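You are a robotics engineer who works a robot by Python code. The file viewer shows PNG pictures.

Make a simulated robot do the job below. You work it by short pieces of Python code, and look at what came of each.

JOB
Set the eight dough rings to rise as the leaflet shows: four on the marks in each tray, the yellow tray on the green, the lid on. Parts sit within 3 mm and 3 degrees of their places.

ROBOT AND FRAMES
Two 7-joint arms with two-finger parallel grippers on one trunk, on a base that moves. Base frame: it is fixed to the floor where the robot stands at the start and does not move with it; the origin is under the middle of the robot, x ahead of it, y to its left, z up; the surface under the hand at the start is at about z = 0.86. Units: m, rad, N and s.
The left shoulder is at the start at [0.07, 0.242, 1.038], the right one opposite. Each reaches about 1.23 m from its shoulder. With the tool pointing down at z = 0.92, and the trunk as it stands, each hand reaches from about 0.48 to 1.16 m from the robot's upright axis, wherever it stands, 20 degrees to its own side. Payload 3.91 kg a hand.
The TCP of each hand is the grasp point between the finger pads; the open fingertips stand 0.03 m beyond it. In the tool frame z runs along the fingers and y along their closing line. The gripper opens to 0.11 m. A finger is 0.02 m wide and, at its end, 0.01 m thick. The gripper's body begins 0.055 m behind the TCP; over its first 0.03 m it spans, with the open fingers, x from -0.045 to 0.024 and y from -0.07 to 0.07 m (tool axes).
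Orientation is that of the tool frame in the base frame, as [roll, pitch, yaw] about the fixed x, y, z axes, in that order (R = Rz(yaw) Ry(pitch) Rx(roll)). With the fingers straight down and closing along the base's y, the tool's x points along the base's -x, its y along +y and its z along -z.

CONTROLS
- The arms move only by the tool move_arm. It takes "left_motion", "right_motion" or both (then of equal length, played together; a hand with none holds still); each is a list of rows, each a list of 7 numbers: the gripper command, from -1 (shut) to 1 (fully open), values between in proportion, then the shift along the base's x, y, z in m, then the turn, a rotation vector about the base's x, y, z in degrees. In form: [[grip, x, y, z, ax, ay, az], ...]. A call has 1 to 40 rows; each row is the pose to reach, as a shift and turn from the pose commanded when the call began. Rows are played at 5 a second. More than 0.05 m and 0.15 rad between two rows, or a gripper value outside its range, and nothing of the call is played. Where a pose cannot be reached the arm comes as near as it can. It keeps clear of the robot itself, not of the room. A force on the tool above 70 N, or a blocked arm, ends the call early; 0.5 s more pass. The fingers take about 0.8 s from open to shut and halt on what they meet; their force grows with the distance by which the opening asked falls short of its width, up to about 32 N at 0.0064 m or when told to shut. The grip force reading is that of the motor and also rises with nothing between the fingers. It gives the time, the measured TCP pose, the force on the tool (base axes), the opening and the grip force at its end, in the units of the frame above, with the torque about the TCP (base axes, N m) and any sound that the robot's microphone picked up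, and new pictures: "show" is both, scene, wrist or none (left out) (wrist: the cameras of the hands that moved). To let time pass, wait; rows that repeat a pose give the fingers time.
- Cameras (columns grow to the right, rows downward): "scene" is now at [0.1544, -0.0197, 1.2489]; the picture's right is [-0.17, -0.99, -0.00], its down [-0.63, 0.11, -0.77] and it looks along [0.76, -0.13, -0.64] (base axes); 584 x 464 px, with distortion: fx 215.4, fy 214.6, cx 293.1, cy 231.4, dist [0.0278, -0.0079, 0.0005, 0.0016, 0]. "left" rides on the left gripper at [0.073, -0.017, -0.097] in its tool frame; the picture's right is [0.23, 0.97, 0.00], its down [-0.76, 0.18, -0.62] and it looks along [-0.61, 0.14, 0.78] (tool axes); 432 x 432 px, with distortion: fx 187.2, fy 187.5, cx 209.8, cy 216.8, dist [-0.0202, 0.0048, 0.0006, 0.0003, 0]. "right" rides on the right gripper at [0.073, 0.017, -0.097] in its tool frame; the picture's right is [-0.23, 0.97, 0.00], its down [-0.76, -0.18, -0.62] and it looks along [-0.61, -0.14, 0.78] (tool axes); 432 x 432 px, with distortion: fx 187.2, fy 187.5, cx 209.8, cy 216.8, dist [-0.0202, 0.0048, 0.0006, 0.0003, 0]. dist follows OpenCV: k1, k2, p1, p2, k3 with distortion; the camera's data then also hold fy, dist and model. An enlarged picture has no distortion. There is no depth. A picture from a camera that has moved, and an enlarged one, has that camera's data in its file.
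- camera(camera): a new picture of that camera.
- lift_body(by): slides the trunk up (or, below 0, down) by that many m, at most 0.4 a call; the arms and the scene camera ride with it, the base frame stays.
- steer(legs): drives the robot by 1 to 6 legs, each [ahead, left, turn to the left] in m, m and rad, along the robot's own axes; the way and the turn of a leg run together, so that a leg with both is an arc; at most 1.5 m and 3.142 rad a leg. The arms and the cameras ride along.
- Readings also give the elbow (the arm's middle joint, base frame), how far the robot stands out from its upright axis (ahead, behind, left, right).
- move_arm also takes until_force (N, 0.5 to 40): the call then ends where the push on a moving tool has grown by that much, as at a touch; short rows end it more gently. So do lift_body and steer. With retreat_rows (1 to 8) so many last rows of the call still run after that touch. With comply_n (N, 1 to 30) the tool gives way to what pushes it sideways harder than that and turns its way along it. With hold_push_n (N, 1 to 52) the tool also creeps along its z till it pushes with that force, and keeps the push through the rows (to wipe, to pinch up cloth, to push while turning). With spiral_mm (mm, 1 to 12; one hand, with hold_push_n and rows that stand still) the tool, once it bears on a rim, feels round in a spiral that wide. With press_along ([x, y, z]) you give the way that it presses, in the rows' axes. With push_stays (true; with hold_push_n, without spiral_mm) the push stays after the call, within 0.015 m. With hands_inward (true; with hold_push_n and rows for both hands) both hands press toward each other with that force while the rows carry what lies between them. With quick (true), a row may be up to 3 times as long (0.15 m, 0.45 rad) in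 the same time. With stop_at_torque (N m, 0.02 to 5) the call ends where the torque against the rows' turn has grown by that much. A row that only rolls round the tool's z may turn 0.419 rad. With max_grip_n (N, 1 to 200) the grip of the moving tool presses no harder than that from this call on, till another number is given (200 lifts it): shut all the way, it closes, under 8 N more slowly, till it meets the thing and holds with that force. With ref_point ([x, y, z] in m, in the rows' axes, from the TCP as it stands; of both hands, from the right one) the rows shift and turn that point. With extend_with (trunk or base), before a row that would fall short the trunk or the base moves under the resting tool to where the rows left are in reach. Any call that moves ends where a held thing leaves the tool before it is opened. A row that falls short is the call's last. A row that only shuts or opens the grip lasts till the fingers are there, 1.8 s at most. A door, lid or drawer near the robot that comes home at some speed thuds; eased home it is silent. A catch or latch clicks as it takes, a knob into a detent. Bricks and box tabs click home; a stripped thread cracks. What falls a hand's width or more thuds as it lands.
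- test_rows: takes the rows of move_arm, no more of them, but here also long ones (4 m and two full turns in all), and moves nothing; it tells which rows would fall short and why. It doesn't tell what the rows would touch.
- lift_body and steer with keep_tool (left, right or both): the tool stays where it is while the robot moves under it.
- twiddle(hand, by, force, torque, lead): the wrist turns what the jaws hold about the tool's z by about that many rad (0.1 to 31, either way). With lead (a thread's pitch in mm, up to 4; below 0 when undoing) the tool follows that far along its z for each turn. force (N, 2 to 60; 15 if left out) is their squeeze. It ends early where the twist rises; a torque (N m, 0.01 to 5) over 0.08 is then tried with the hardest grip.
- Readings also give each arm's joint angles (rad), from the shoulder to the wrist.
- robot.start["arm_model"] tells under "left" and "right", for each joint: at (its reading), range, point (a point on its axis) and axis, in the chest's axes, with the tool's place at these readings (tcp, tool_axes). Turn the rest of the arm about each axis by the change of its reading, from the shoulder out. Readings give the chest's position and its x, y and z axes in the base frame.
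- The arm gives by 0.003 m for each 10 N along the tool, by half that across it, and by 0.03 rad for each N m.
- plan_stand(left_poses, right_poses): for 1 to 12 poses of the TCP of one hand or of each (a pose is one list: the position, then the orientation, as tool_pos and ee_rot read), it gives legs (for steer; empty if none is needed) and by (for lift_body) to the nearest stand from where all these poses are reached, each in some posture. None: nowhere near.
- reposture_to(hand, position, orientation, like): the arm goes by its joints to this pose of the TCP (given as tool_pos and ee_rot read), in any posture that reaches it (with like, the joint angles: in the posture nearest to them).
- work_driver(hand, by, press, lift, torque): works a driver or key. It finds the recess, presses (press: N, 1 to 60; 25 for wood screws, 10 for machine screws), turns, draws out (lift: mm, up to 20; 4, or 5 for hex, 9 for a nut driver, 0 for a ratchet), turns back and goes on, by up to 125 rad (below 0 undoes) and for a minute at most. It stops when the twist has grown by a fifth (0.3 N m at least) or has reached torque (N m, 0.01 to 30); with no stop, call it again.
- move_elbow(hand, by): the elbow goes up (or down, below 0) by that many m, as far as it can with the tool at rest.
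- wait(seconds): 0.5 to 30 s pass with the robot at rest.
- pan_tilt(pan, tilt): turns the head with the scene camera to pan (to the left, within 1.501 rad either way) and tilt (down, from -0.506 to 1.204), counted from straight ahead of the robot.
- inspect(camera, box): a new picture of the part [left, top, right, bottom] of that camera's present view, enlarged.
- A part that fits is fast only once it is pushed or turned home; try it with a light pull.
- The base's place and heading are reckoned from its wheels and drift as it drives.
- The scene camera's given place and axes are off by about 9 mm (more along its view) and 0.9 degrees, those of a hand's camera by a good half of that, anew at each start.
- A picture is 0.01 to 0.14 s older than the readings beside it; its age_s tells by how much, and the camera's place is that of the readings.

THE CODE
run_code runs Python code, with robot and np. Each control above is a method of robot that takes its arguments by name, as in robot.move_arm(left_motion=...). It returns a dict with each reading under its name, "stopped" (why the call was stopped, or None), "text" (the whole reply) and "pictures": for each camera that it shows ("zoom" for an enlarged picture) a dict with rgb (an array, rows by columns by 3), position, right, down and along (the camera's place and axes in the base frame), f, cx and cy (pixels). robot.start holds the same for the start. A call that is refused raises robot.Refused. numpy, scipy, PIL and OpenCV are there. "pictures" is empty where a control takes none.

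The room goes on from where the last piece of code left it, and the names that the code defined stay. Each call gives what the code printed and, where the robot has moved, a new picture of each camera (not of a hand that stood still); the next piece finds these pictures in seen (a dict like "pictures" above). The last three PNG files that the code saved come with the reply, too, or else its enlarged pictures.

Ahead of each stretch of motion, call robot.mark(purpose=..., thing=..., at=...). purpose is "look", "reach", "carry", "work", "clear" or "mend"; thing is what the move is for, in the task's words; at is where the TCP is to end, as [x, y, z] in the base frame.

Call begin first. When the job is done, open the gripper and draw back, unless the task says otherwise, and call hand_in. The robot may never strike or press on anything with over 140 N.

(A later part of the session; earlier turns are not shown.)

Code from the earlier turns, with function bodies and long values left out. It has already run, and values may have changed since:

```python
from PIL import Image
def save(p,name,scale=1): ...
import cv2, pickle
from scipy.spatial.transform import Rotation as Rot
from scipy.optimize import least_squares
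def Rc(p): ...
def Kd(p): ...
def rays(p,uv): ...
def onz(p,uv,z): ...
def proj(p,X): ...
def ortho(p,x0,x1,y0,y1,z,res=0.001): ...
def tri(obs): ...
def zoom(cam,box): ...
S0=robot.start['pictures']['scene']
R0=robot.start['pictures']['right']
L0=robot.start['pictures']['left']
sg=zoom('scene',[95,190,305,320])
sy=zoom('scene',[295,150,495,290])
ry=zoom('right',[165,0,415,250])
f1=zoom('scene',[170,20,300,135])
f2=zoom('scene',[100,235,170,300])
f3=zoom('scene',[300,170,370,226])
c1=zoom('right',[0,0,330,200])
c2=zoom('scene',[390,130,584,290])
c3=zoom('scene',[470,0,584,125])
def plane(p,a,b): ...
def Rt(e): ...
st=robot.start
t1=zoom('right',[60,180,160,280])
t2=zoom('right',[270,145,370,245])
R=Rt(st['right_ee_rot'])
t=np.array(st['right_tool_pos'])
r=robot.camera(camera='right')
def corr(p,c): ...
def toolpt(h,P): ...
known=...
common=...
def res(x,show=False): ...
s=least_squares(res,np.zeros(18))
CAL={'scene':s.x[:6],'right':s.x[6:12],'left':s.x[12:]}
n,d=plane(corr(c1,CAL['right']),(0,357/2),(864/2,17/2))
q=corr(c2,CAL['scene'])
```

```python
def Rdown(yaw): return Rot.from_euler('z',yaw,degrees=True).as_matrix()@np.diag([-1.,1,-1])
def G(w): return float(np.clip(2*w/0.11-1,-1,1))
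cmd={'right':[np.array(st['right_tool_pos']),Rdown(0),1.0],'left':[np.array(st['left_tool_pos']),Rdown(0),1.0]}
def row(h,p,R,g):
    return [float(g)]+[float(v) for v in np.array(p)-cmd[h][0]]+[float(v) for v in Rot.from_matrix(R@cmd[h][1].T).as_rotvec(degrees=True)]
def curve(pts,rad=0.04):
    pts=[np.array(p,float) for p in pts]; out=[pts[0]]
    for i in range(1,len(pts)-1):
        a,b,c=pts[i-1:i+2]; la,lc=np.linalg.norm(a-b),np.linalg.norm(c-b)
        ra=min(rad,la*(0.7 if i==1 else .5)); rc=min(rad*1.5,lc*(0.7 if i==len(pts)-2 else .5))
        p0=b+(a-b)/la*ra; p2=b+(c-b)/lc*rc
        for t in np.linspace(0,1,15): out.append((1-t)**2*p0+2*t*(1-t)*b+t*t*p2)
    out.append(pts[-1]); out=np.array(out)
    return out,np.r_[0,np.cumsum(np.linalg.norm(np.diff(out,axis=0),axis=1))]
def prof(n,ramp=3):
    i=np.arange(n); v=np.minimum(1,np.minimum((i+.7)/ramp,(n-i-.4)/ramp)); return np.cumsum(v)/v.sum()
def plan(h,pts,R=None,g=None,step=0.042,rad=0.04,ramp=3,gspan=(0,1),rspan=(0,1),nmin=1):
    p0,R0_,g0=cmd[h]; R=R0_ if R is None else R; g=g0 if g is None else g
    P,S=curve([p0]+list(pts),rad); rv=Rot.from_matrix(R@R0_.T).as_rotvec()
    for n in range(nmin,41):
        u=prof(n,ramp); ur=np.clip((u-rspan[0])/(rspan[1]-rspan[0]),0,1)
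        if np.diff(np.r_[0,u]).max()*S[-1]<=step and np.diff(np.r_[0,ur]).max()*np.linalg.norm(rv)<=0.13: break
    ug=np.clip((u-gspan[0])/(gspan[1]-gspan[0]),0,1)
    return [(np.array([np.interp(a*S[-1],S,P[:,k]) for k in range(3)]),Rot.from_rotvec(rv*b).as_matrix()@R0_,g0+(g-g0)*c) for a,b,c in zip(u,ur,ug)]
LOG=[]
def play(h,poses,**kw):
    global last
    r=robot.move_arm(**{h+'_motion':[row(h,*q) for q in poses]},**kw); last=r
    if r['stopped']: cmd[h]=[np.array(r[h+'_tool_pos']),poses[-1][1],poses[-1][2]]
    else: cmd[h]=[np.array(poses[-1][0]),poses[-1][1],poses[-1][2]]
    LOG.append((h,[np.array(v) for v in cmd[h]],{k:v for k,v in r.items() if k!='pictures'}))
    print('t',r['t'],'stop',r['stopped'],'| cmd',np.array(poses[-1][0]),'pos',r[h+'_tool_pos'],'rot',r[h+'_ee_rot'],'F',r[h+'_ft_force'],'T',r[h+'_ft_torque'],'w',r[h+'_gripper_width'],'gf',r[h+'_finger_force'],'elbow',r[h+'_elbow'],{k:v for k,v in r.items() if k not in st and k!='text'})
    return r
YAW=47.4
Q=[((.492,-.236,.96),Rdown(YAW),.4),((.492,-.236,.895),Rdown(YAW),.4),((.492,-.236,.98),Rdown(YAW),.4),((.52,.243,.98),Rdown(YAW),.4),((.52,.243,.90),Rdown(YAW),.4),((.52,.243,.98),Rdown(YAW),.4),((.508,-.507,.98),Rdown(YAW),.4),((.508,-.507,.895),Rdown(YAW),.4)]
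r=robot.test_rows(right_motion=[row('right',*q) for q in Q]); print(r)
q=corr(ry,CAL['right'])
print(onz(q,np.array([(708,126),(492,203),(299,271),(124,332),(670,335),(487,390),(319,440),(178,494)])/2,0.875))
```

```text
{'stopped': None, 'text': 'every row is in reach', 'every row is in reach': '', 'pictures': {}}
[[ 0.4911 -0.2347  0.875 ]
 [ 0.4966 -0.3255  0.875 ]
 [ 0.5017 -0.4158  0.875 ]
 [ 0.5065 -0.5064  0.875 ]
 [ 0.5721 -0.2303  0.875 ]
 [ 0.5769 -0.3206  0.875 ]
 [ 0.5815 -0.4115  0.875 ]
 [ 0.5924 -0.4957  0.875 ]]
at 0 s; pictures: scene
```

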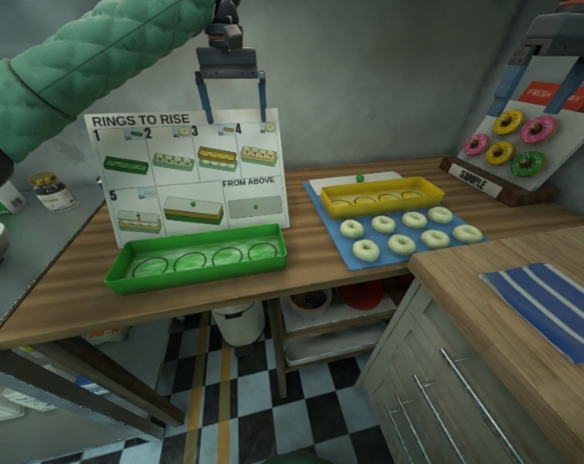

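```python
V={}
V['s0']=dict(cam='scene',pics=[zoom('scene',b) for b in ([100,225,200,305],[195,215,295,295],[300,165,385,232],[375,162,460,229],[330,205,415,272],[405,197,490,264])]+[S0])
V['r0']=dict(cam='right',pics=[zoom('right',b) for b in ([170,45,290,165],[280,0,410,130],[195,140,305,250],[280,115,400,235])]+[R0],tcp=(np.array(st['right_tool_pos']),Rt(st['right_ee_rot'])))
V['l0']=dict(cam='left',pics=[zoom('left',b) for b in ([0,0,170,170],[240,0,432,100])]+[L0])
tgt=[.491,-.2347,.965]
robot.mark(purpose='reach',thing='first dough ring',at=[.491,-.2347,.896])
P=plan('right',[(.495,-.245,1.07),tgt],R=Rdown(YAW),g=G(.076),rad=0.12,rspan=(0,.85),gspan=(0,.7)); print(len(P))
r=play('right',P,show='both'); print(r['text'])
p=r['pictures']['right']; R=Rt(r['right_ee_rot']); print(R.T@(p['position']-np.array(r['right_tool_pos'])), R.T@Rc(p))
print({k:v for k,v in r['pictures']['scene'].items() if k!='rgb'})
```

```text
12
t 3.5 stop None | cmd [ 0.491  -0.2347  0.965 ] pos [0.4915, -0.2348, 0.9696] rot [-3.139, -0.003, -2.315] F [-0.6, 0.2, 0.0] T [0.01, -0.01, 0.03] w 0.076 gf 0.0 elbow [0.3181, -0.705, 1.1661] {"right joints allow a turn about the tool's z of": [2.618, -3.491]}
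t: 3.5
left_tool_pos: [0.7404, 0.0267, 1.1349]
left_ee_rot: [3.141, -0.002, -3.141]
left_ft_force: [-0.2, 0.4, -0.2]
left_ft_torque: [-0.03, 0.0, 0.03]
left_gripper_width: 0.1098
left_finger_force: 0.0
left_joint angles: [1.688, 0.452, -1.161, 1.677, -1.41, 2.014, -1.861]
left_elbow: [0.5665, 0.4503, 1.1091]
right_tool_pos: [0.4915, -0.2348, 0.9696]
right_ee_rot: [-3.139, -0.003, -2.315]
right_ft_force: [-0.6, 0.2, 0.0]
right_ft_torque: [0.01, -0.01, 0.03]
right_gripper_width: 0.076
right_finger_force: 0.0
right_joint angles: [2.073, 1.094, -1.798, 2.438, 1.876, -1.546, 0.489]
right_elbow: [0.3181, -0.705, 1.1661]
right joints allow a turn about the tool's z of: [2.618, -3.491]
trunk travel left (down, up): [-0.483, 0.457]
robot x, y, heading: [-0.0011, -0.0027, 0.001]
stands out: [0.797, 0.27, 0.538, 0.791]
chest position: [0.0092, -0.0023, 1.0386]
chest axes: [[1.0, 0.0, -0.009], [0.0, 1.0, 0.0019], [0.009, -0.0019, 1.0]]
head pan, tilt: [-0.168, 0.688]
[ 0.0727  0.0158 -0.0967] [[-0.2298 -0.7594 -0.6086]
 [ 0.9732 -0.1801 -0.1428]
 [-0.0012 -0.6252  0.7805]]
{'position': array([ 0.1552, -0.0182,  1.2489]), 'right': array([-0.1661, -0.9861, -0.0004]), 'down': array([-0.6325,  0.1069, -0.7672]), 'along': array([ 0.7566, -0.1272, -0.6414]), 'f': 215.4, 'cx': 293.1, 'cy': 231.4, 'fy': 214.6, 'dist': array([ 0.0278, -0.0079,  0.0005,  0.0016,  0.    ]), 'model': 'radial', 'age_s': 0.13}
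at 4 s; pictures: scene, right, 031_zoom.png, 032_zoom.png, 033_zoom.png
```

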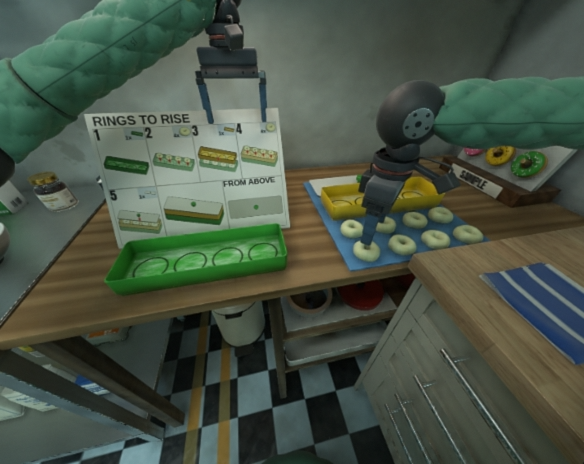

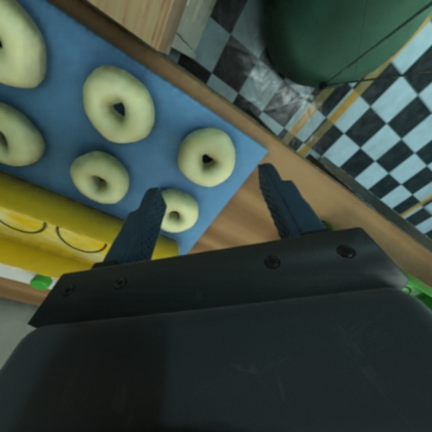

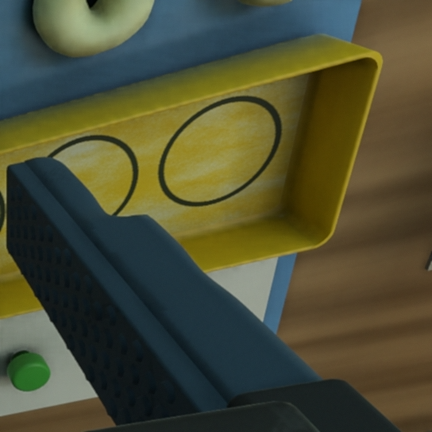

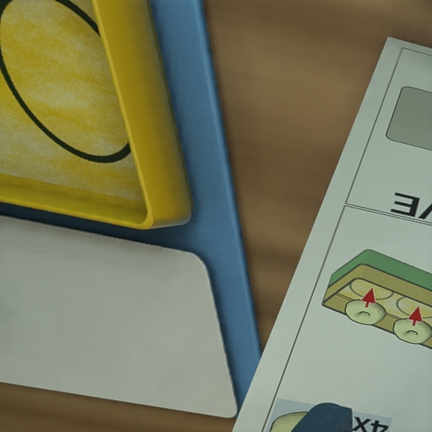

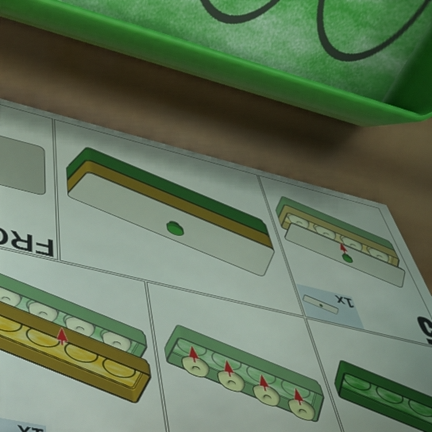

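```python
def tcp(r=None,h='right'):
    r=last if r is None else r
    return (np.array(r[h+'_tool_pos']),Rt(r[h+'_ee_rot']))
V['r1']=dict(cam='right',pics=[zoom('right',b) for b in ([160,110,280,230],[60,50,220,210],[0,150,200,300])]+[seen['right']],tcp=tcp())
V['s1']=dict(cam='scene',pics=[zoom('scene',b) for b in ([100,225,200,305],[330,205,415,272])])
for k in range(3):
    p=robot.camera(camera='left')['pictures']['left']; print(p['position'],p['right'],p['along'])
print(L0['position'],L0['right'],L0['along'])
for p in V['r1']['pics']: print(p['position'],p['right'])
def gray(p): return cv2.cvtColor(np.asarray(p['rgb']),cv2.COLOR_RGB2GRAY).astype(np.float32)
print('scene shift',cv2.phaseCorrelate(gray(V['s0']['pics'][0]),gray(V['s1']['pics'][0])),V['s0']['pics'][0]['f'])
l=zoom('left',[0,0,170,170]); print('left shift',cv2.phaseCorrelate(gray(V['l0']['pics'][0]),gray(l)),l['f'])
save(V['r1']['pics'][0],'a.png',2); save(V['s1']['pics'][1],'b.png',1.5)
a=ortho(corr(V['r0']['pics'][1],CAL['right']),0.43,0.63,-0.37,-0.17,0.875,0.0004)
b=ortho(corr(V['r1']['pics'][3],CAL['right']),0.43,0.63,-0.37,-0.17,0.875,0.0004)
Image.fromarray(np.hstack([a,b])).save('c.png')
```

```text
[0.666  0.011  1.2323] [-0.2276  0.9737  0.0036] [ 0.6051  0.1443 -0.7829]
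[0.666  0.011  1.2323] [-0.2276  0.9737  0.0036] [ 0.6051  0.1443 -0.7829]
[0.666  0.011  1.2323] [-0.2276  0.9737  0.0036] [ 0.6051  0.1443 -0.7829]
[0.6658 0.0108 1.2322] [-0.2276  0.9737  0.0023] [ 0.6059  0.1435 -0.7825]
[ 0.4307 -0.2772  1.0665] [-0.5603  0.8284 -0.002 ]
[ 0.4307 -0.2772  1.0665] [-0.5603  0.8284 -0.002 ]
[ 0.4307 -0.2772  1.0665] [-0.5603  0.8284 -0.002 ]
[ 0.4307 -0.2772  1.0665] [-0.5603  0.8284 -0.002 ]
scene shift ((1.4559567458792912, -0.10538862318756514), 0.9905608541700575) 1248.2
left shift ((-0.8723416792325054, -0.07926938730000188), 0.9501433280923893) 462.3
at 4 s; pictures: a.png, b.png, c.png
```

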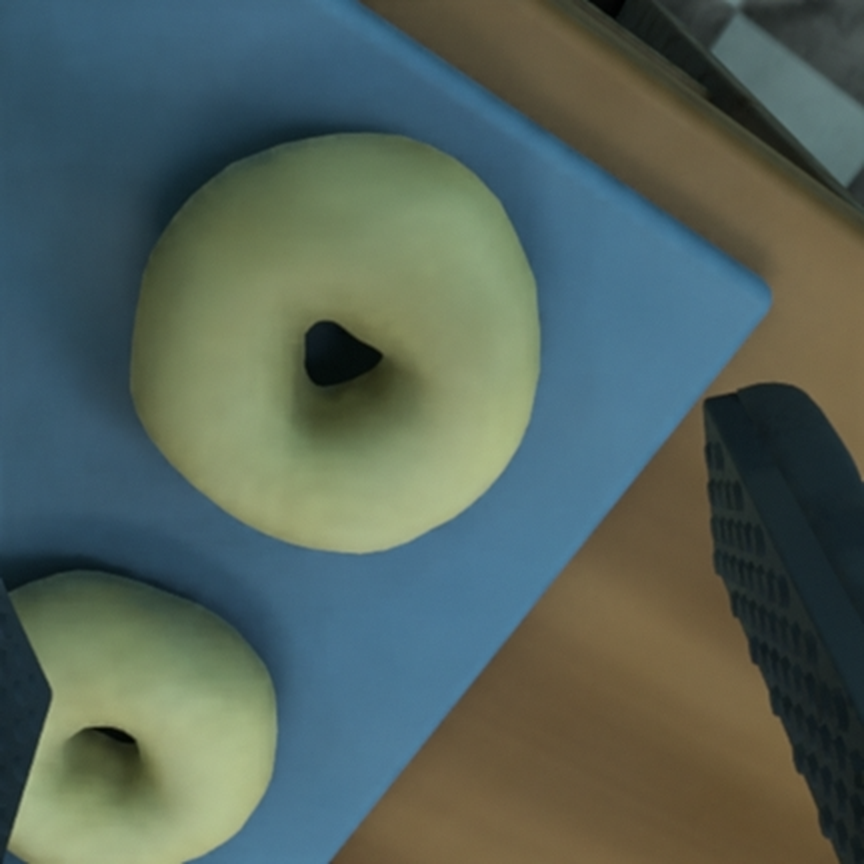

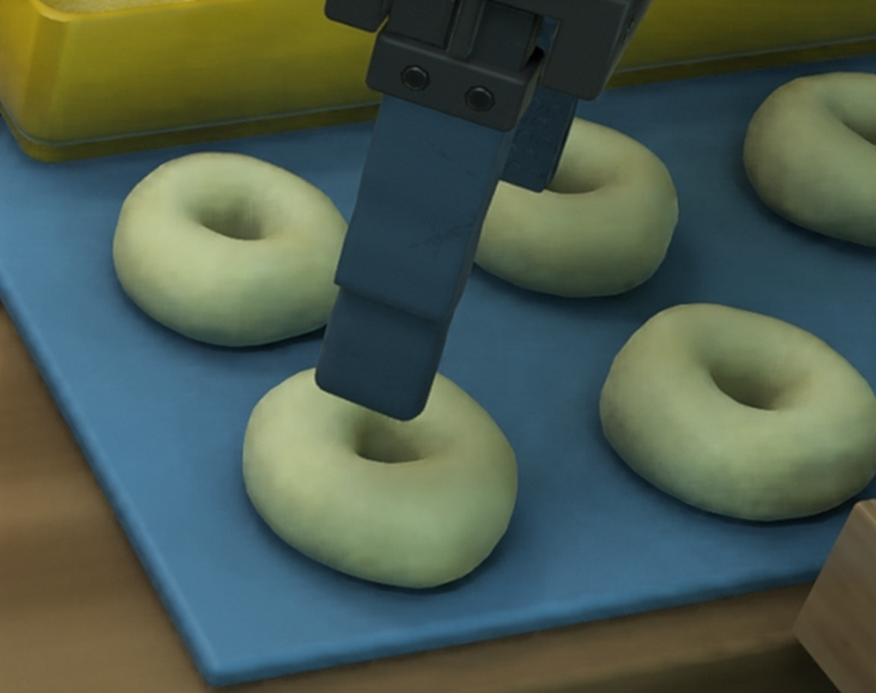

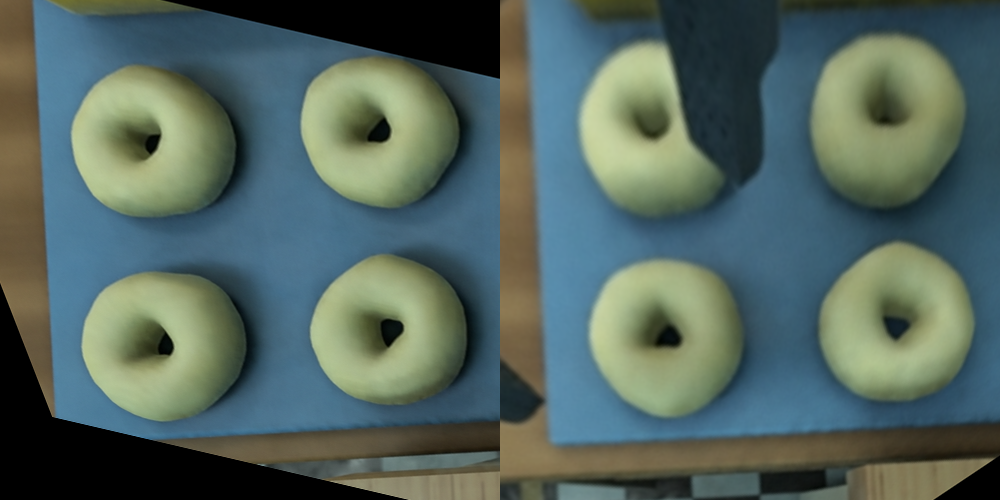

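```python
from scipy.ndimage import map_coordinates, gaussian_filter1d
def samp(p,uv):
    im=np.asarray(p['rgb']).astype(float); uv=np.asarray(uv)
    return np.stack([map_coordinates(im[...,k],[uv[...,1],uv[...,0]],order=1,cval=np.nan) for k in range(3)],-1)
def torus_sil(o,c,R,r,th):
    e=np.c_[np.cos(th),np.sin(th),0*th]; C=c+R*e; v=C-o; t=np.c_[-np.sin(th),np.cos(th),0*th]
    n=np.cross(t,v); n/=np.linalg.norm(n,axis=1)[:,None]; n*=np.sign((n*e).sum(1))[:,None]
    return C,n
def ring_edges(p,q,c,R=0.0175,r=0.0125,W=0.005,bg='blue',N=90):
    th=np.linspace(0,2*np.pi,N,endpoint=False); C,n=torus_sil(q['position'],np.array(c),R,r,th); d=np.arange(-W,W,0.0001); out=[]
    UV=proj(q,(C[:,None]+n[:,None]*(r+d)[None,:,None]).reshape(-1,3)).reshape(N,len(d),2); SS=samp(p,UV)
    for uv,s in zip(UV,SS):
        if np.isnan(s).any(): continue
        f={'blue':s[:,0]-s[:,2]*.5,'green':s[:,0],'yellow':s[:,2]}[bg]
        g=-gaussian_filter1d(f,3,order=1); i=np.argmax(g[12:-12])+12
        a,b=s[i-12],s[i+12]
        if g[i]<0.5 or i==12 or i==len(d)-13 or not(a[0]>a[2]): continue
        if bg=='blue' and not(b[2]>b[0]*1.25): continue
        out.append(uv[i])
    return np.array(out).reshape(-1,2)
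TH=np.linspace(0,2*np.pi,240,endpoint=False)
def torus_res(q,uv,c,R,r):
    v=rays(q,uv); C=np.array(c)+R*np.c_[np.cos(TH),np.sin(TH),0*TH]-q['position']
    d2=(C*C).sum(1)[None]-(v@C.T)**2
    return np.sqrt(np.maximum(d2.min(1),0))-r
def mark_pts(p,q,c,rad=0.0335,W=0.005,N=72):
    th=np.linspace(0,2*np.pi,N,endpoint=False); e=np.c_[np.cos(th),np.sin(th),0*th]; d=np.arange(-W-.002,W+.002,0.0001); out=[]
    UV=proj(q,(np.array(c)+e[:,None]*(rad+d)[None,:,None]).reshape(-1,3)).reshape(N,len(d),2); SS=samp(p,UV)
    for uv,s in zip(UV,SS):
        if np.isnan(s).any(): continue
        f=gaussian_filter1d(s[:,1],5); i=np.argmin(f[20:-20]/np.minimum(f[:-40],f[40:]))+20
        lo=min(f[i-20],f[i+20])
        if f[i]>0.68*lo or min(s[i-20,1]-s[i-20,2],s[i+20,1]-s[i+20,2])<8: continue
        w=np.clip((lo+f[i])/2+.2*(lo-f[i])-s[i-20:i+21,1],0,None); j=i-20+(w*np.arange(41)).sum()/w.sum()
        out.append([np.interp(j,np.arange(len(d)),uv[:,k]) for k in range(2)])
    return np.array(out).reshape(-1,2)
def markc(T,i,pitch,z): # i=0 leftmost
    return np.array([T[0]-np.sin(T[2])*(1.5-i)*pitch,T[1]+np.cos(T[2])*(1.5-i)*pitch,z])
M=dict(G=np.array([.532,.124,.042]),Y=np.array([.691,-.359,.042]),pitch=np.array([.081]),mr=np.array([.0335]),zg=np.array([.869]),zy=np.array([.872]),zr=np.array([.875]),R=np.array([.0175]),r=np.array([.0125]))
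for i,c in enumerate([(.4911,-.2347),(.4966,-.3255),(.5017,-.4158),(.5065,-.5064),(.5721,-.2303),(.5769,-.3206),(.5815,-.4115),(.5924,-.4957)]): M['ring%d'%i]=np.array(c)
for c in CAL: M['cal_'+c]=CAL[c].copy()
def cam(vn,p,M_=None):
    M_=M if M_ is None else M_
    return corr(p,M_['cal_'+V[vn]['cam']]+M_.get('v_'+vn,np.zeros(6)))
OBS={}
def extract(vn,rings=(),marks=()):
    ob=[]
    for kind,key in [('ring',i) for i in rings]+[('mark',m) for m in marks]:
        best=None
        for p in V[vn]['pics']:
            q=cam(vn,p)
            if kind=='ring': uv=ring_edges(p,q,np.r_[M['ring%d'%key],M['zr']],M['R'][0],M['r'][0])
            else: uv=mark_pts(p,q,markc(M[key[0]],key[1],M['pitch'][0],M['z'+key[0].lower()][0]),M['mr'][0])
            sc=len(uv)*p['f']**.3
            if len(uv)>=12 and (best is None or sc>best[0]): best=(sc,p,uv)
        if best: ob.append((kind,key,best[1],best[2]))
    OBS[vn]=ob; M.setdefault('v_'+vn,np.zeros(6))
def obres(vn,o,M_):
    kind,key,p,uv=o; q=cam(vn,p,M_)
    if kind=='ring': return torus_res(q,uv,np.r_[M_['ring%d'%key],M_['zr']],M_['R'][0],M_['r'][0])/.002
    if kind=='mark':
        c=markc(M_[key[0]],key[1],M_['pitch'][0],M_['z'+key[0].lower()][0]); return (np.linalg.norm(onz(q,uv,c[2])-c,axis=1)-M_['mr'][0])/.0006
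    if kind=='pt': return np.cross(rays(q,uv)[0],M_[key]-q['position'])/.0005
    if kind=='known': return np.cross(rays(q,uv)[0],key-q['position'])/.001
EXTRA=[({'s':'s0','r':'r0'}[c],('known',X,p,uv)) for c,p,uv,X in known]
def ba(show=True,fixed=()):
    allo=[(vn,o) for vn in OBS for o in OBS[vn]]+EXTRA
    keys=[k for k in M if k not in fixed]; sl={}; n=0
    for k in keys: sl[k]=slice(n,n+len(M[k])); n+=len(M[k])
    x0=np.concatenate([M[k] for k in keys]); sig=np.full(n,0.05); mu=x0.copy()
    for k in keys:
        if k.startswith('v_'): sig[sl[k]]=[.0004]*3+[.0015]*3; mu[sl[k]]=0
        if k.startswith('cal_'): sig[sl[k]]=[.006,.006,.012]+[.012]*3 if k=='cal_scene' else [.003,.003,.005]+[.007]*3; mu[sl[k]]=0
    def deps(vn,o):
        d=['cal_'+V[vn]['cam'],'v_'+vn]; kind,key=o[:2]
        if kind=='ring': d+=['ring%d'%key,'zr','R','r']
        if kind=='mark': d+=[key[0],'pitch','mr','z'+key[0].lower()]
        if kind=='pt': d+=[key]
        if kind=='rim': d+=[key[0],'dim','z'+key[0].lower()]
        return [k for k in d if k in sl]
    x=x0.copy()
    for it in range(6):
        M_=dict(M); M_.update({k:x[sl[k]].copy() for k in keys}); H=np.diag(1/sig**2); g=(x-mu)/sig**2
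        for vn,o in allo:
            r0=obres(vn,o,M_); idx=[]; J=[]
            for k in deps(vn,o):
                for j in range(len(M_[k])):
                    M_[k][j]+=1e-5; J.append((obres(vn,o,M_)-r0)/1e-5); M_[k][j]-=1e-5; idx.append(sl[k].start+j)
            J=np.array(J).T; w=1/(1+(r0/(4 if it<2 else 1.2))**2)
            H[np.ix_(idx,idx)]+=J.T@(J*w[:,None]); g[idx]+=J.T@(w*r0)
        x-=np.linalg.solve(H,g)
    M.update({k:x[sl[k]].copy() for k in keys}); sd=np.sqrt(np.diag(np.linalg.inv(H)))
    if show:
        for k in keys: print(k,M[k],'+-',sd[sl[k]])
        print([(vn,o[1] if o[0]!='known' else 'k',len(o[3]),round(float(np.median(np.abs(obres(vn,o,M)))),2)) for vn,o in allo])
GM=[('G',i) for i in range(4)]; YM=[('Y',i) for i in range(4)]
M['G'][0]=.528
for it in range(2):
    extract('s0',range(8),GM+YM); extract('r0',range(8),YM); extract('r1',(0,1,2,5,6),YM); extract('l0',(),GM+YM[:1]); extract('s1',(1,),GM[:2])
    ba(show=it==1)
```

```text
G [0.5258 0.1191 0.0408] +- [0.0015 0.001  0.0024]
Y [ 0.6889 -0.3615  0.0538] +- [0.0009 0.0006 0.0024]
pitch [0.0797] +- [0.0002]
mr [0.0324] +- [0.0001]
zg [0.8718] +- [0.0009]
zy [0.8794] +- [0.0009]
zr [0.8794] +- [0.0009]
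R [0.0147] +- [0.0005]
r [0.015] +- [0.0005]
ring0 [ 0.4928 -0.2372] +- [0.0008 0.0006]
ring1 [ 0.4975 -0.3267] +- [0.0007 0.0005]
ring2 [ 0.5024 -0.4163] +- [0.0007 0.0006]
ring3 [ 0.5071 -0.5058] +- [0.0007 0.0006]
ring4 [ 0.5723 -0.233 ] +- [0.001  0.0006]
ring5 [ 0.5774 -0.3224] +- [0.0009 0.0005]
ring6 [ 0.5818 -0.4122] +- [0.0008 0.0006]
ring7 [ 0.5924 -0.4956] +- [0.0008 0.0007]
cal_scene [-0.0077  0.004   0.0206  0.0006 -0.0032 -0.0062] +- [0.0015 0.0011 0.001  0.0022 0.0022 0.0018]
cal_right [ 0.0013  0.0005 -0.0011 -0.0035  0.0008  0.0027] +- [0.0006 0.0006 0.0007 0.0021 0.0018 0.0021]
cal_left [-0.0014  0.0013 -0.0027  0.      0.0056 -0.001 ] +- [0.0018 0.0017 0.0017 0.0057 0.0033 0.0031]
v_s0 [-0.      0.      0.     -0.     -0.      0.0001] +- [0.0004 0.0004 0.0003 0.0012 0.0011 0.0011]
v_r0 [-0.0001  0.0001  0.     -0.0004 -0.0006  0.0013] +- [0.0004 0.0004 0.0004 0.0013 0.0013 0.0012]
v_r1 [ 0.0001 -0.     -0.      0.0002  0.0007 -0.0012] +- [0.0004 0.0004 0.0004 0.0013 0.0013 0.0012]
v_l0 [-0.      0.     -0.      0.      0.0003 -0.    ] +- [0.0004 0.0004 0.0004 0.0015 0.0015 0.0015]
v_s1 [-0.     -0.     -0.      0.     -0.     -0.0002] +- [0.0004 0.0004 0.0003 0.0012 0.0011 0.0011]
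[('s0', 0, 80, 0.18), ('s0', 1, 59, 0.27), ('s0', 2, 60, 0.23), ('s0', 3, 35, 0.13), ('s0', 4, 62, 0.16), ('s0', 5, 57, 0.22), ('s0', 6, 64, 0.1), ('s0', 7, 38, 0.13), ('s0', ('G', 0), 50, 0.06), ('s0', ('G', 1), 31, 0.04), ('s0', ('G', 2), 50, 0.06), ('s0', ('G', 3), 50, 0.05), ('s0', ('Y', 0), 27, 0.05), ('s0', ('Y', 1), 36, 0.06), ('s0', ('Y', 2), 36, 0.1), ('s0', ('Y', 3), 36, 0.04), ('r0', 0, 72, 0.2), ('r0', 1, 87, 0.13), ('r0', 2, 90, 0.2), ('r0', 3, 90, 0.15), ('r0', 4, 69, 0.18), ('r0', 5, 62, 0.16), ('r0', 6, 88, 0.15), ('r0', 7, 90, 0.18), ('r0', ('Y', 0), 72, 0.04), ('r0', ('Y', 1), 35, 0.05), ('r0', ('Y', 2), 72, 0.05), ('r0', ('Y', 3), 72, 0.04), ('r1', 0, 86, 0.19), ('r1', 1, 90, 0.17), ('r1', 2, 31, 0.15), ('r1', 5, 73, 0.2), ('r1', 6, 28, 0.15), ('r1', ('Y', 1), 38, 0.08), ('r1', ('Y', 2), 25, 0.04), ('l0', ('G', 0), 27, 0.08), ('l0', ('Y', 0), 27, 0.05), ('s1', 1, 53, 0.22), ('s1', ('G', 0), 50, 0.05), ('s1', ('G', 1), 31, 0.06), ('s0', 'k', 2, 0.17), ('s0', 'k', 2, 0.54), ('s0', 'k', 2, 0.39), ('s0', 'k', 2, 0.17), ('s0', 'k', 2, 0.53), ('r0', 'k', 2, 0.13), ('r0', 'k', 2, 0.19), ('r0', 'k', 2, 0.47), ('r0', 'k', 2, 0.38)]
at 4 s; pictures: none, as the robot has not moved
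```

```python
cmd['right'][0]=np.array(last['right_tool_pos'])
ZG=0.899
c=M['ring0']
robot.mark(purpose='reach',thing='first dough ring',at=[float(c[0]),float(c[1]),ZG])
r=play('right',plan('right',[(c[0],c[1],.94),(c[0],c[1],ZG)],step=0.022,ramp=2.5))
if not r['stopped']:
    r=play('right',[(cmd['right'][0],cmd['right'][1],-1)],max_grip_n=4)
V['r2']=dict(cam='right',pics=[zoom('right',[130,120,300,290])],tcp=tcp())
save(V['r2']['pics'][0],'a.png',2); save(zoom('scene',[330,205,415,272]),'b.png',1.5)
```

```text
t 5.0 stop None | cmd [ 0.4928 -0.2372  0.899 ] pos [0.4914, -0.2361, 0.8978] rot [-3.141, -0.001, -2.315] F [-1.1, -3.1, 6.5] T [0.08, 0.17, 0.11] w 0.0759 gf 0.0 elbow [0.3304, -0.7086, 1.1377] {"right joints allow a turn about the tool's z of": [2.443, -3.491]}
t 7.4 stop None | cmd [ 0.4928 -0.2372  0.899 ] pos [0.4923, -0.2347, 0.8978] rot [-3.141, -0.001, -2.317] F [-2.0, -1.2, 6.5] T [-0.05, 0.02, 0.03] w 0.0467 gf 2.4 elbow [0.329, -0.709, 1.1361] {'left_mean force': [-0.12, -0.06, -0.1], 'right_mean force': [-1.0, -0.99, 5.43], "right joints allow a turn about the tool's z of": [2.443, -3.491]}
at 7 s; pictures: scene, right, a.png, b.png
```

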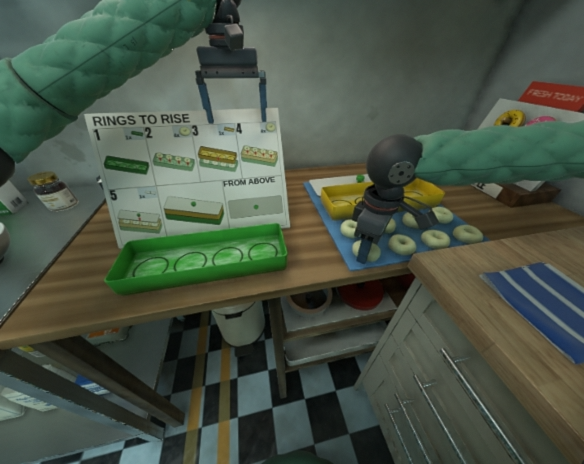

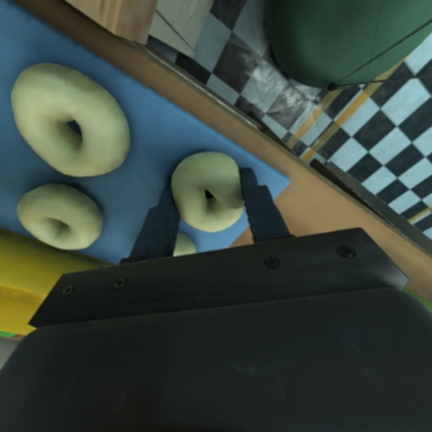

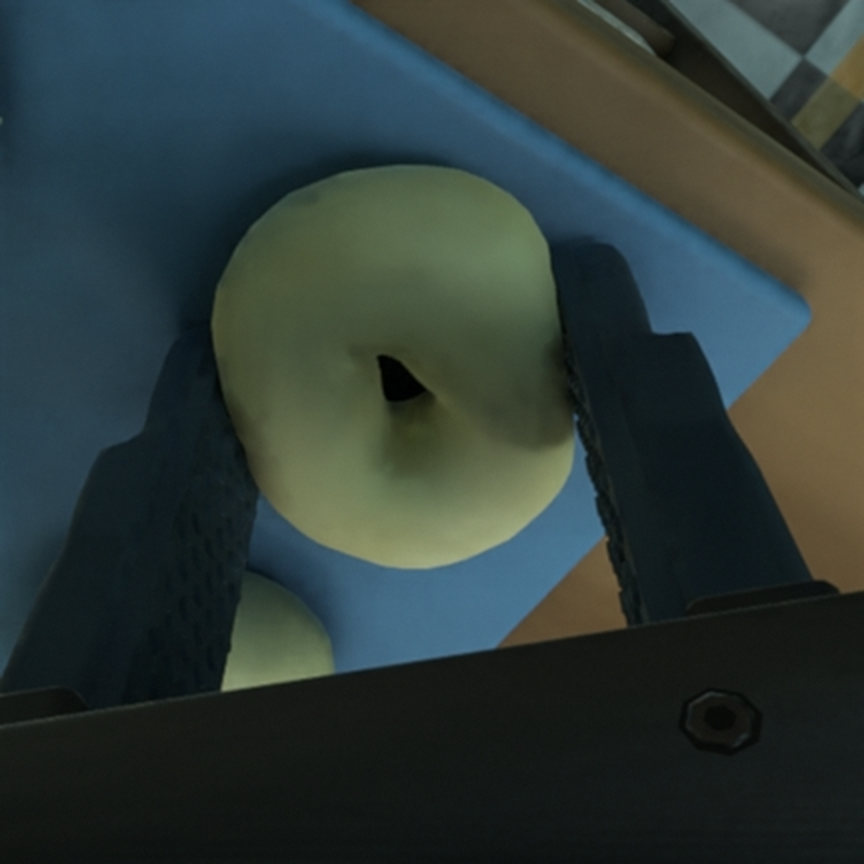

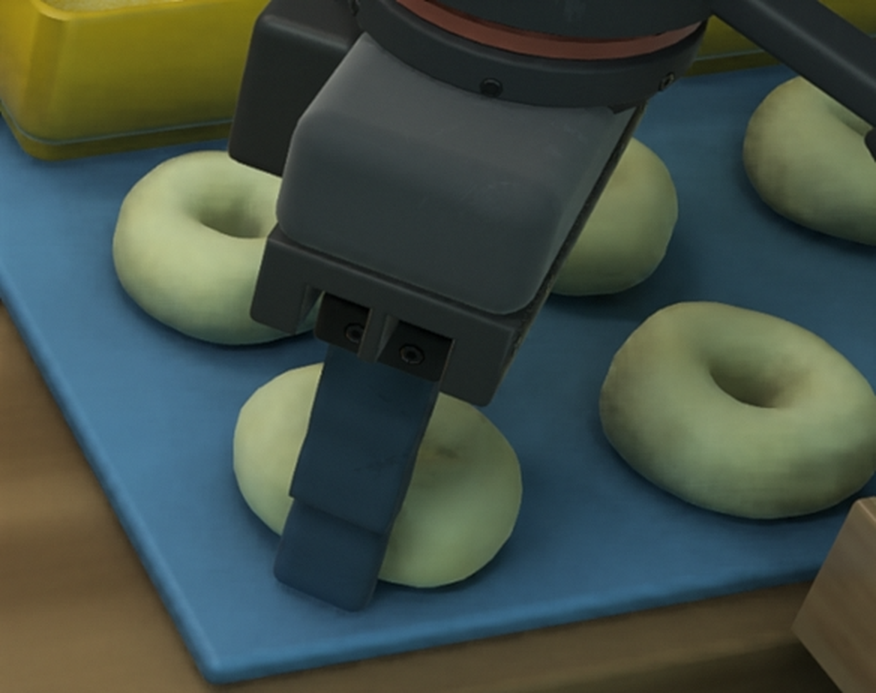

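```python
print(last['text'])
p=V['r2']['pics'][0]; q=cam('r2',p); t,R=tcp()
for w in (.040,.044,.047,.05):
    print(w,(proj(q,np.array([[.01,w/2,.03],[.01,-w/2,.03]])@R.T+t)*2).ravel())
print(p['position'],R.T@(p['position']-t))
p=V['r1']['pics'][0]; q=cam('r1',p); t,R=V['r1']['tcp']; print(proj(q,np.array([[.01,.038,.03]])@R.T+t)*2)
print('mat corner',tri([(cam('r1',V['r1']['pics'][0]),(768/2,294/2)),(cam('r2',V['r2']['pics'][0]),(806/2,312/2)),(cam('s1',V['s1']['pics'][1]),(212/1.5,674/1.5))]))
```

```text
t: 7.4
left_tool_pos: [0.7403, 0.0266, 1.135]
left_ee_rot: [3.141, -0.002, -3.141]
left_ft_force: [-0.4, -0.6, -0.5]
left_mean force: [-0.12, -0.06, -0.1]
left_ft_torque: [-0.01, 0.0, -0.01]
left_gripper_width: 0.1098
left_finger_force: 0.1
left_joint angles: [1.688, 0.452, -1.161, 1.676, -1.41, 2.014, -1.862]
left_elbow: [0.5645, 0.4456, 1.1117]
right_tool_pos: [0.4923, -0.2347, 0.8978]
right_ee_rot: [-3.141, -0.001, -2.317]
right_ft_force: [-2.0, -1.2, 6.5]
right_mean force: [-1.0, -0.99, 5.43]
right_ft_torque: [-0.05, 0.02, 0.03]
right_gripper_width: 0.0467
right_finger_force: 2.4
right_joint angles: [1.977, 1.1, -1.871, 2.466, 1.726, -1.47, 0.51]
right_elbow: [0.329, -0.709, 1.1361]
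right joints allow a turn about the tool's z of: [2.443, -3.491]
trunk travel left (down, up): [-0.483, 0.457]
robot x, y, heading: [-0.0011, -0.0027, 0.001]
stands out: [0.797, 0.27, 0.538, 0.794]
chest position: [0.0089, -0.0016, 1.036]
chest axes: [[1.0, 0.0, -0.0086], [0.0, 1.0, 0.0019], [0.0086, -0.0019, 1.0]]
head pan, tilt: [-0.168, 0.688]
0.04 [510.9286 265.9524 251.8749 322.1587]
0.044 [524.4423 263.0203 239.4589 324.8526]
0.047 [534.6142 260.8133 230.179  326.8661]
0.05 [544.8177 258.5995 220.9265 328.8736]
[ 0.4302 -0.2763  0.9952] [ 0.0728  0.0173 -0.0973]
[[698.021 406.276]]
mat corner (array([ 0.4527, -0.1855,  0.8658]), [np.float64(0.0005871125039174486), np.float64(0.0006598506703876423), np.float64(0.00014161721879274374)])
at 7 s; pictures: none, as the robot has not moved
```

```python
m=markc(M['G'],0,M['pitch'][0],0.905)
robot.mark(purpose='carry',thing='first dough ring',at=[float(v) for v in m])
p0=cmd['right'][0].copy(); Rr=cmd['right'][1]
r=play('right',[(p0+[0,0,dz],Rr,G(.051)) for dz in (.003,.008,.016,.024,.028)])
V['r3']=dict(cam='right',pics=[zoom('right',[130,120,300,290])],tcp=tcp())
save(V['r3']['pics'][0],'a.png',2); save(zoom('scene',[330,205,415,272]),'b.png',1.5)
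```

```text
t 8.7 stop None | cmd [ 0.4928 -0.2372  0.927 ] pos [0.4903, -0.2377, 0.9257] rot [-3.141, -0.001, -2.317] F [1.0, -0.1, -0.6] T [0.01, 0.03, -0.01] w 0.0512 gf 0.3 elbow [0.3245, -0.7099, 1.1466] {"right joints allow a turn about the tool's z of": [2.443, -3.491]}
at 9 s; pictures: scene, right, a.png, b.png
```

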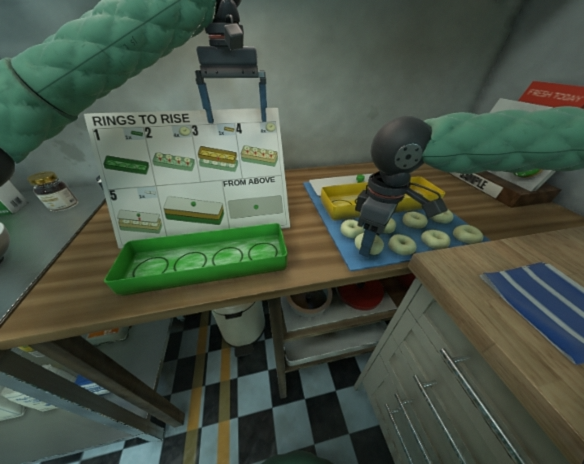

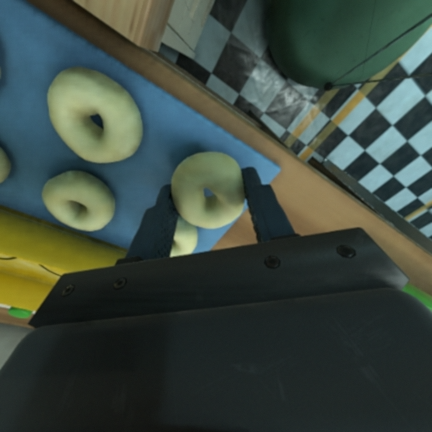

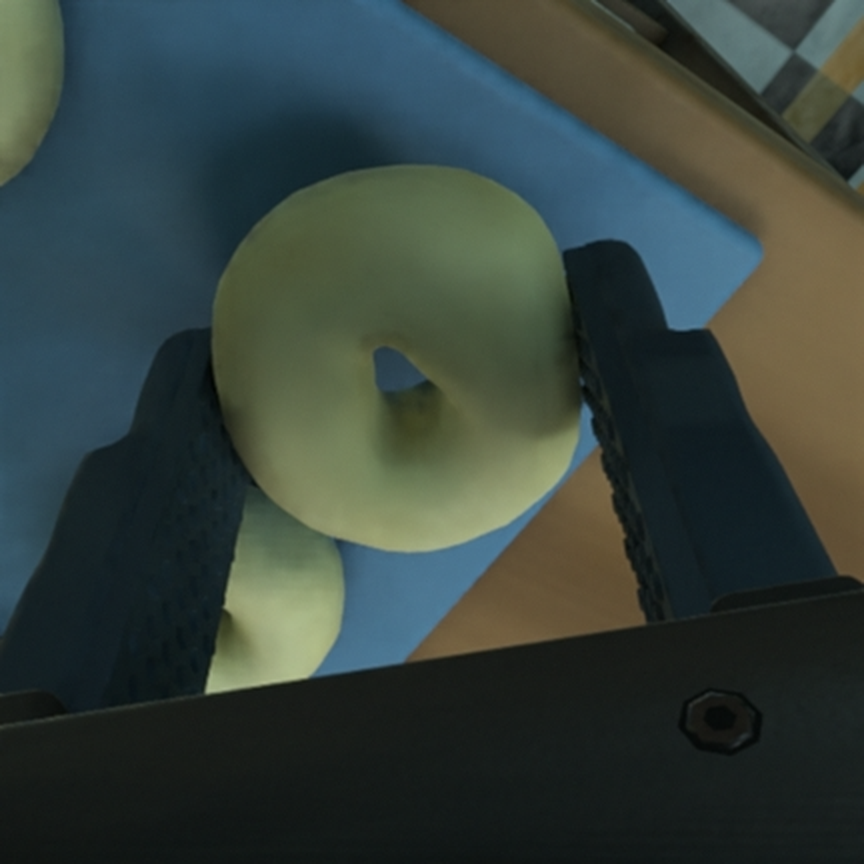

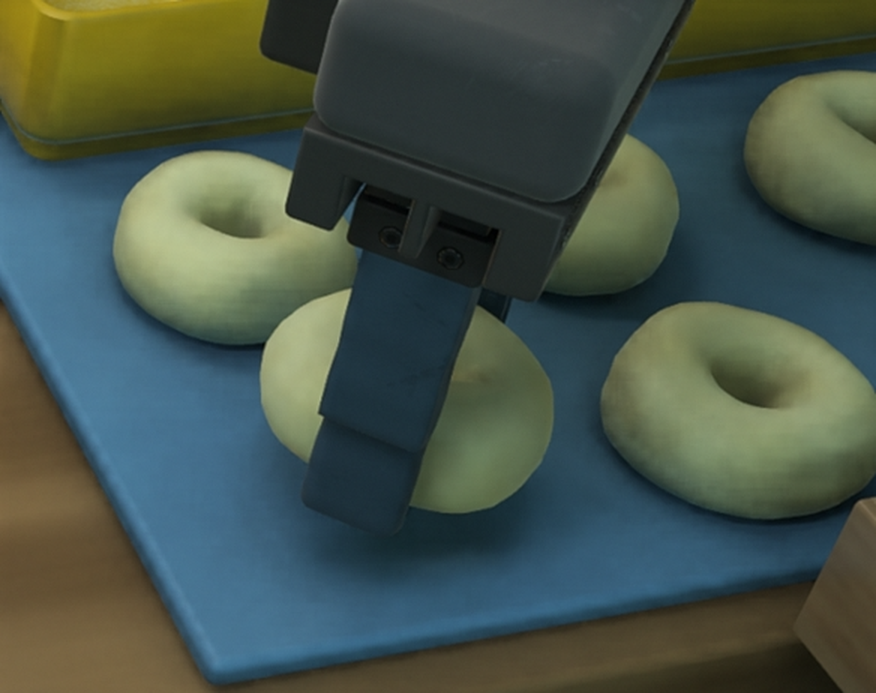

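```python
cmd['right'][0]+=np.array([-.0012,0,-.0015])
r=play('right',plan('right',[(.492,-.235,.985),(m[0],m[1],.985),(m[0],m[1],.945)],step=0.04,rad=0.05))
V['r4']=dict(cam='right',pics=[zoom('right',b) for b in ([130,100,300,270],[20,20,200,200],[0,0,432,300])],tcp=tcp())
save(V['r4']['pics'][0],'a.png',2); V['s4']=dict(cam='scene',pics=[zoom('scene',b) for b in ([90,215,200,305],[195,215,295,295])]); save(V['s4']['pics'][0],'b.png',1.5)
```

```text
t 13.2 stop None | cmd [0.5209 0.2385 0.945 ] pos [0.5193, 0.2377, 0.9449] rot [-3.141, -0.003, -2.317] F [0.0, 0.3, -0.6] T [0.01, -0.02, -0.01] w 0.0512 gf 0.2 elbow [0.568, -0.2465, 1.2524] {"right joints allow a turn about the tool's z of": [2.618, -4.014]}
at 13 s; pictures: scene, right, a.png, b.png
```

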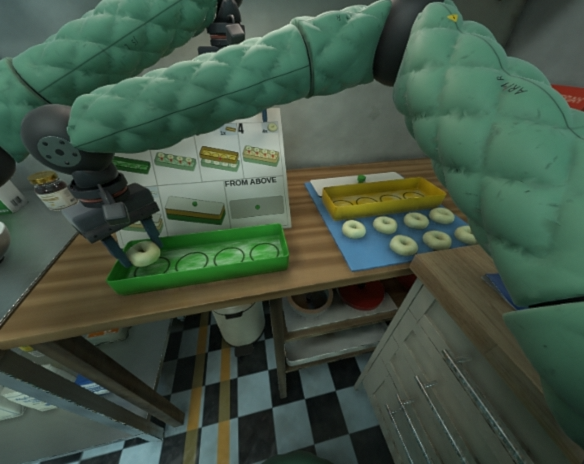

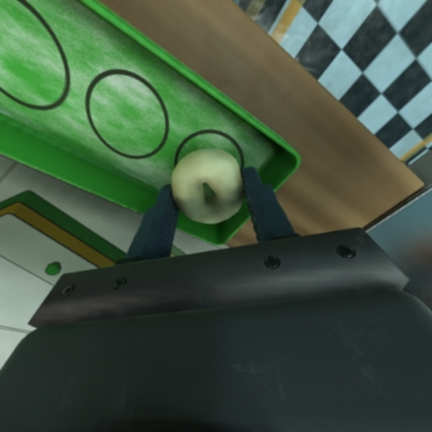

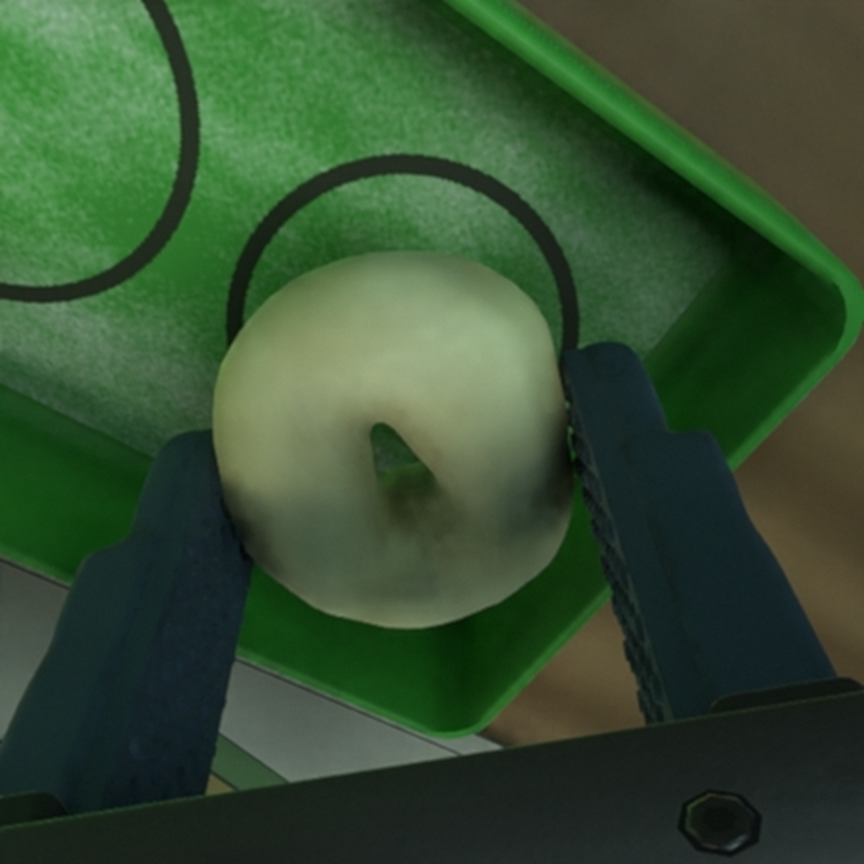

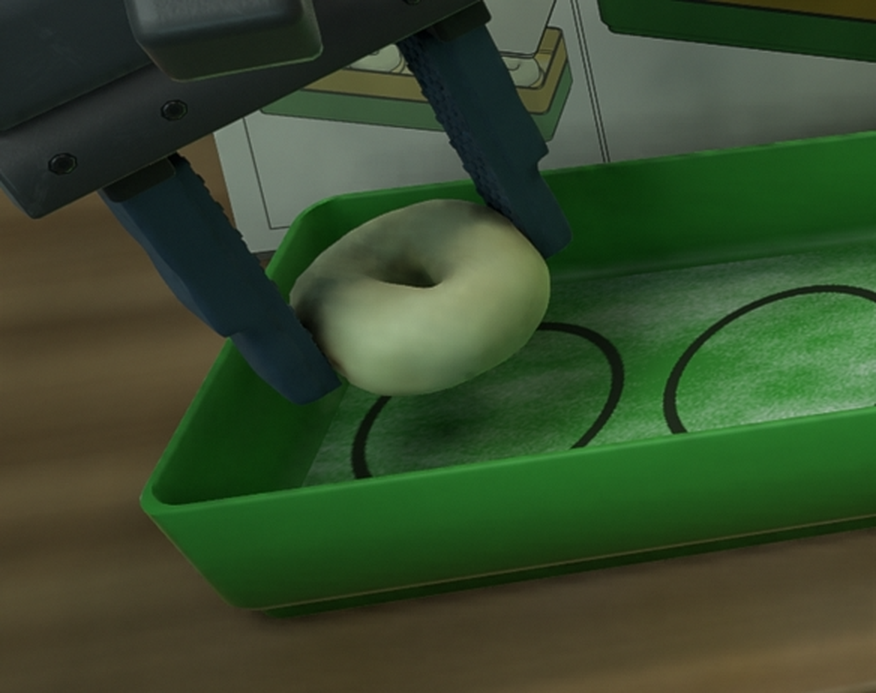

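```python
extract('r4',(),GM[:3]); extract('s4',(),GM); 
M['mc']=np.array([.4527,-.1855,.8658]); M['v_r2']=np.zeros(6); M['v_r3']=np.zeros(6)
EXTRA+=[('r1',('pt','mc',V['r1']['pics'][0],(768/2,294/2))),('r2',('pt','mc',V['r2']['pics'][0],(806/2,312/2))),('r3',('pt','mc',V['r3']['pics'][0],(760/2,247/2))),('s1',('pt','mc',V['s1']['pics'][1],(212/1.5,674/1.5)))]
M['pitch'][0]=.08
ba(False,fixed=('pitch',))
for k in M:
    if not k.startswith('ring'): print(k,M[k])
def fit_ring(obs,c0,fixz=False):
    def f(x):
        c=np.r_[x[:2],c0[2]] if fixz else x
        return np.concatenate([torus_res(q,uv,c,M['R'][0],M['r'][0]) for q,uv in obs])
    s=least_squares(f,np.array(c0,float),loss='soft_l1',f_scale=.001,x_scale=.001); 
    return s.x,np.sqrt(np.mean(s.fun**2))
t,R=V['r4']['tcp']
h=np.array([(400,251),(320,266),(250,315),(213,410),(225,500),(270,577),(330,616),(410,629),(490,606),(555,545),(557,360),(535,305),(475,264)])/2
sc=np.array([(440,199),(380,215),(330,246),(293,290),(345,382),(405,395),(470,378),(525,340),(550,290),(530,240),(490,209)])/1.5
c,e=fit_ring([(cam('r4',V['r4']['pics'][0]),h),(cam('s4',V['s4']['pics'][0]),sc)],t+[0,0,-.022]); print('ring-tcp',c-t,e,'tool',R.T@(c-t))
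print('mark',markc(M['G'],0,.08,M['zg'][0]))
print('tips',tri([(cam('r4',V['r4']['pics'][0]),(563/2,353/2)),(cam('s4',V['s4']['pics'][0]),(321/1.5,399/1.5))]),t+R@[.01,.0256,.03])
```

```text
G [0.5266 0.1202 0.042 ]
Y [ 0.6899 -0.3617  0.0548]
pitch [0.08]
mr [0.0325]
zg [0.8698]
zy [0.8783]
zr [0.8784]
R [0.0148]
r [0.0149]
cal_scene [-0.0082  0.005   0.0204  0.0012 -0.0033 -0.007 ]
cal_right [ 0.0011  0.001  -0.0012 -0.0033  0.001   0.0021]
cal_left [-0.0007  0.0016 -0.0018 -0.001   0.0049 -0.0009]
v_s0 [ 0.      0.     -0.      0.      0.      0.0002]
v_r0 [-0.0002  0.0001 -0.0001 -0.0009 -0.0012  0.0011]
v_r1 [ 0.0002 -0.0003  0.0001  0.0012  0.0013 -0.0005]
v_l0 [-0.      0.     -0.     -0.      0.0002 -0.    ]
v_s1 [ 0.     -0.     -0.      0.0001  0.     -0.0001]
v_r4 [ 0.0002  0.0004 -0.0001 -0.0008  0.0003 -0.0003]
v_s4 [-0.      0.      0.0001 -0.0001 -0.0001 -0.0002]
mc [ 0.4529 -0.1849  0.8653]
v_r2 [-0.0001  0.0001  0.0001 -0.0001 -0.0003 -0.    ]
v_r3 [-0.0001 -0.0002 -0.      0.0005 -0.0001 -0.0002]
ring-tcp [ 0.0007  0.0009 -0.0283] 0.000966643626942248 tool [-0.0012  0.0001  0.0283]
mark [0.5215 0.2401 0.8698]
tips (array([0.494 , 0.2537, 0.9096]), [np.float64(0.0022469698983044665), np.float64(0.002246969898304552)]) [0.4937 0.2477 0.9149]
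at 13 s; pictures: none, as the robot has not moved
```

```python
cmd['right'][0]=np.array(last['right_tool_pos']); p0=cmd['right'][0].copy(); p1=np.array([.5208,.2392,.9095])
r=play('right',[(p0+(p1-p0)*np.array([a,a,u]),Rr,G(.051)) for a,u in ((.5,.25),(1,.6),(1,.87),(1,1))])
V['r5']=dict(cam='right',pics=[zoom('right',b) for b in ([130,100,300,270],[0,20,200,220])],tcp=tcp())
save(V['r5']['pics'][0],'a.png',2); V['s5']=dict(cam='scene',pics=[zoom('scene',b) for b in ([90,215,200,305],)]); save(V['s5']['pics'][0],'b.png',1.5)
```

```text
t 14.5 stop None | cmd [0.5208 0.2392 0.9095] pos [0.5224, 0.2392, 0.9092] rot [-3.141, -0.003, -2.317] F [0.2, 0.4, -0.4] T [0.02, 0.05, 0.01] w 0.0512 gf 0.3 elbow [0.5781, -0.2436, 1.2326] {"right joints allow a turn about the tool's z of": [2.443, -4.014]}
at 14 s; pictures: scene, right, a.png, b.png
```

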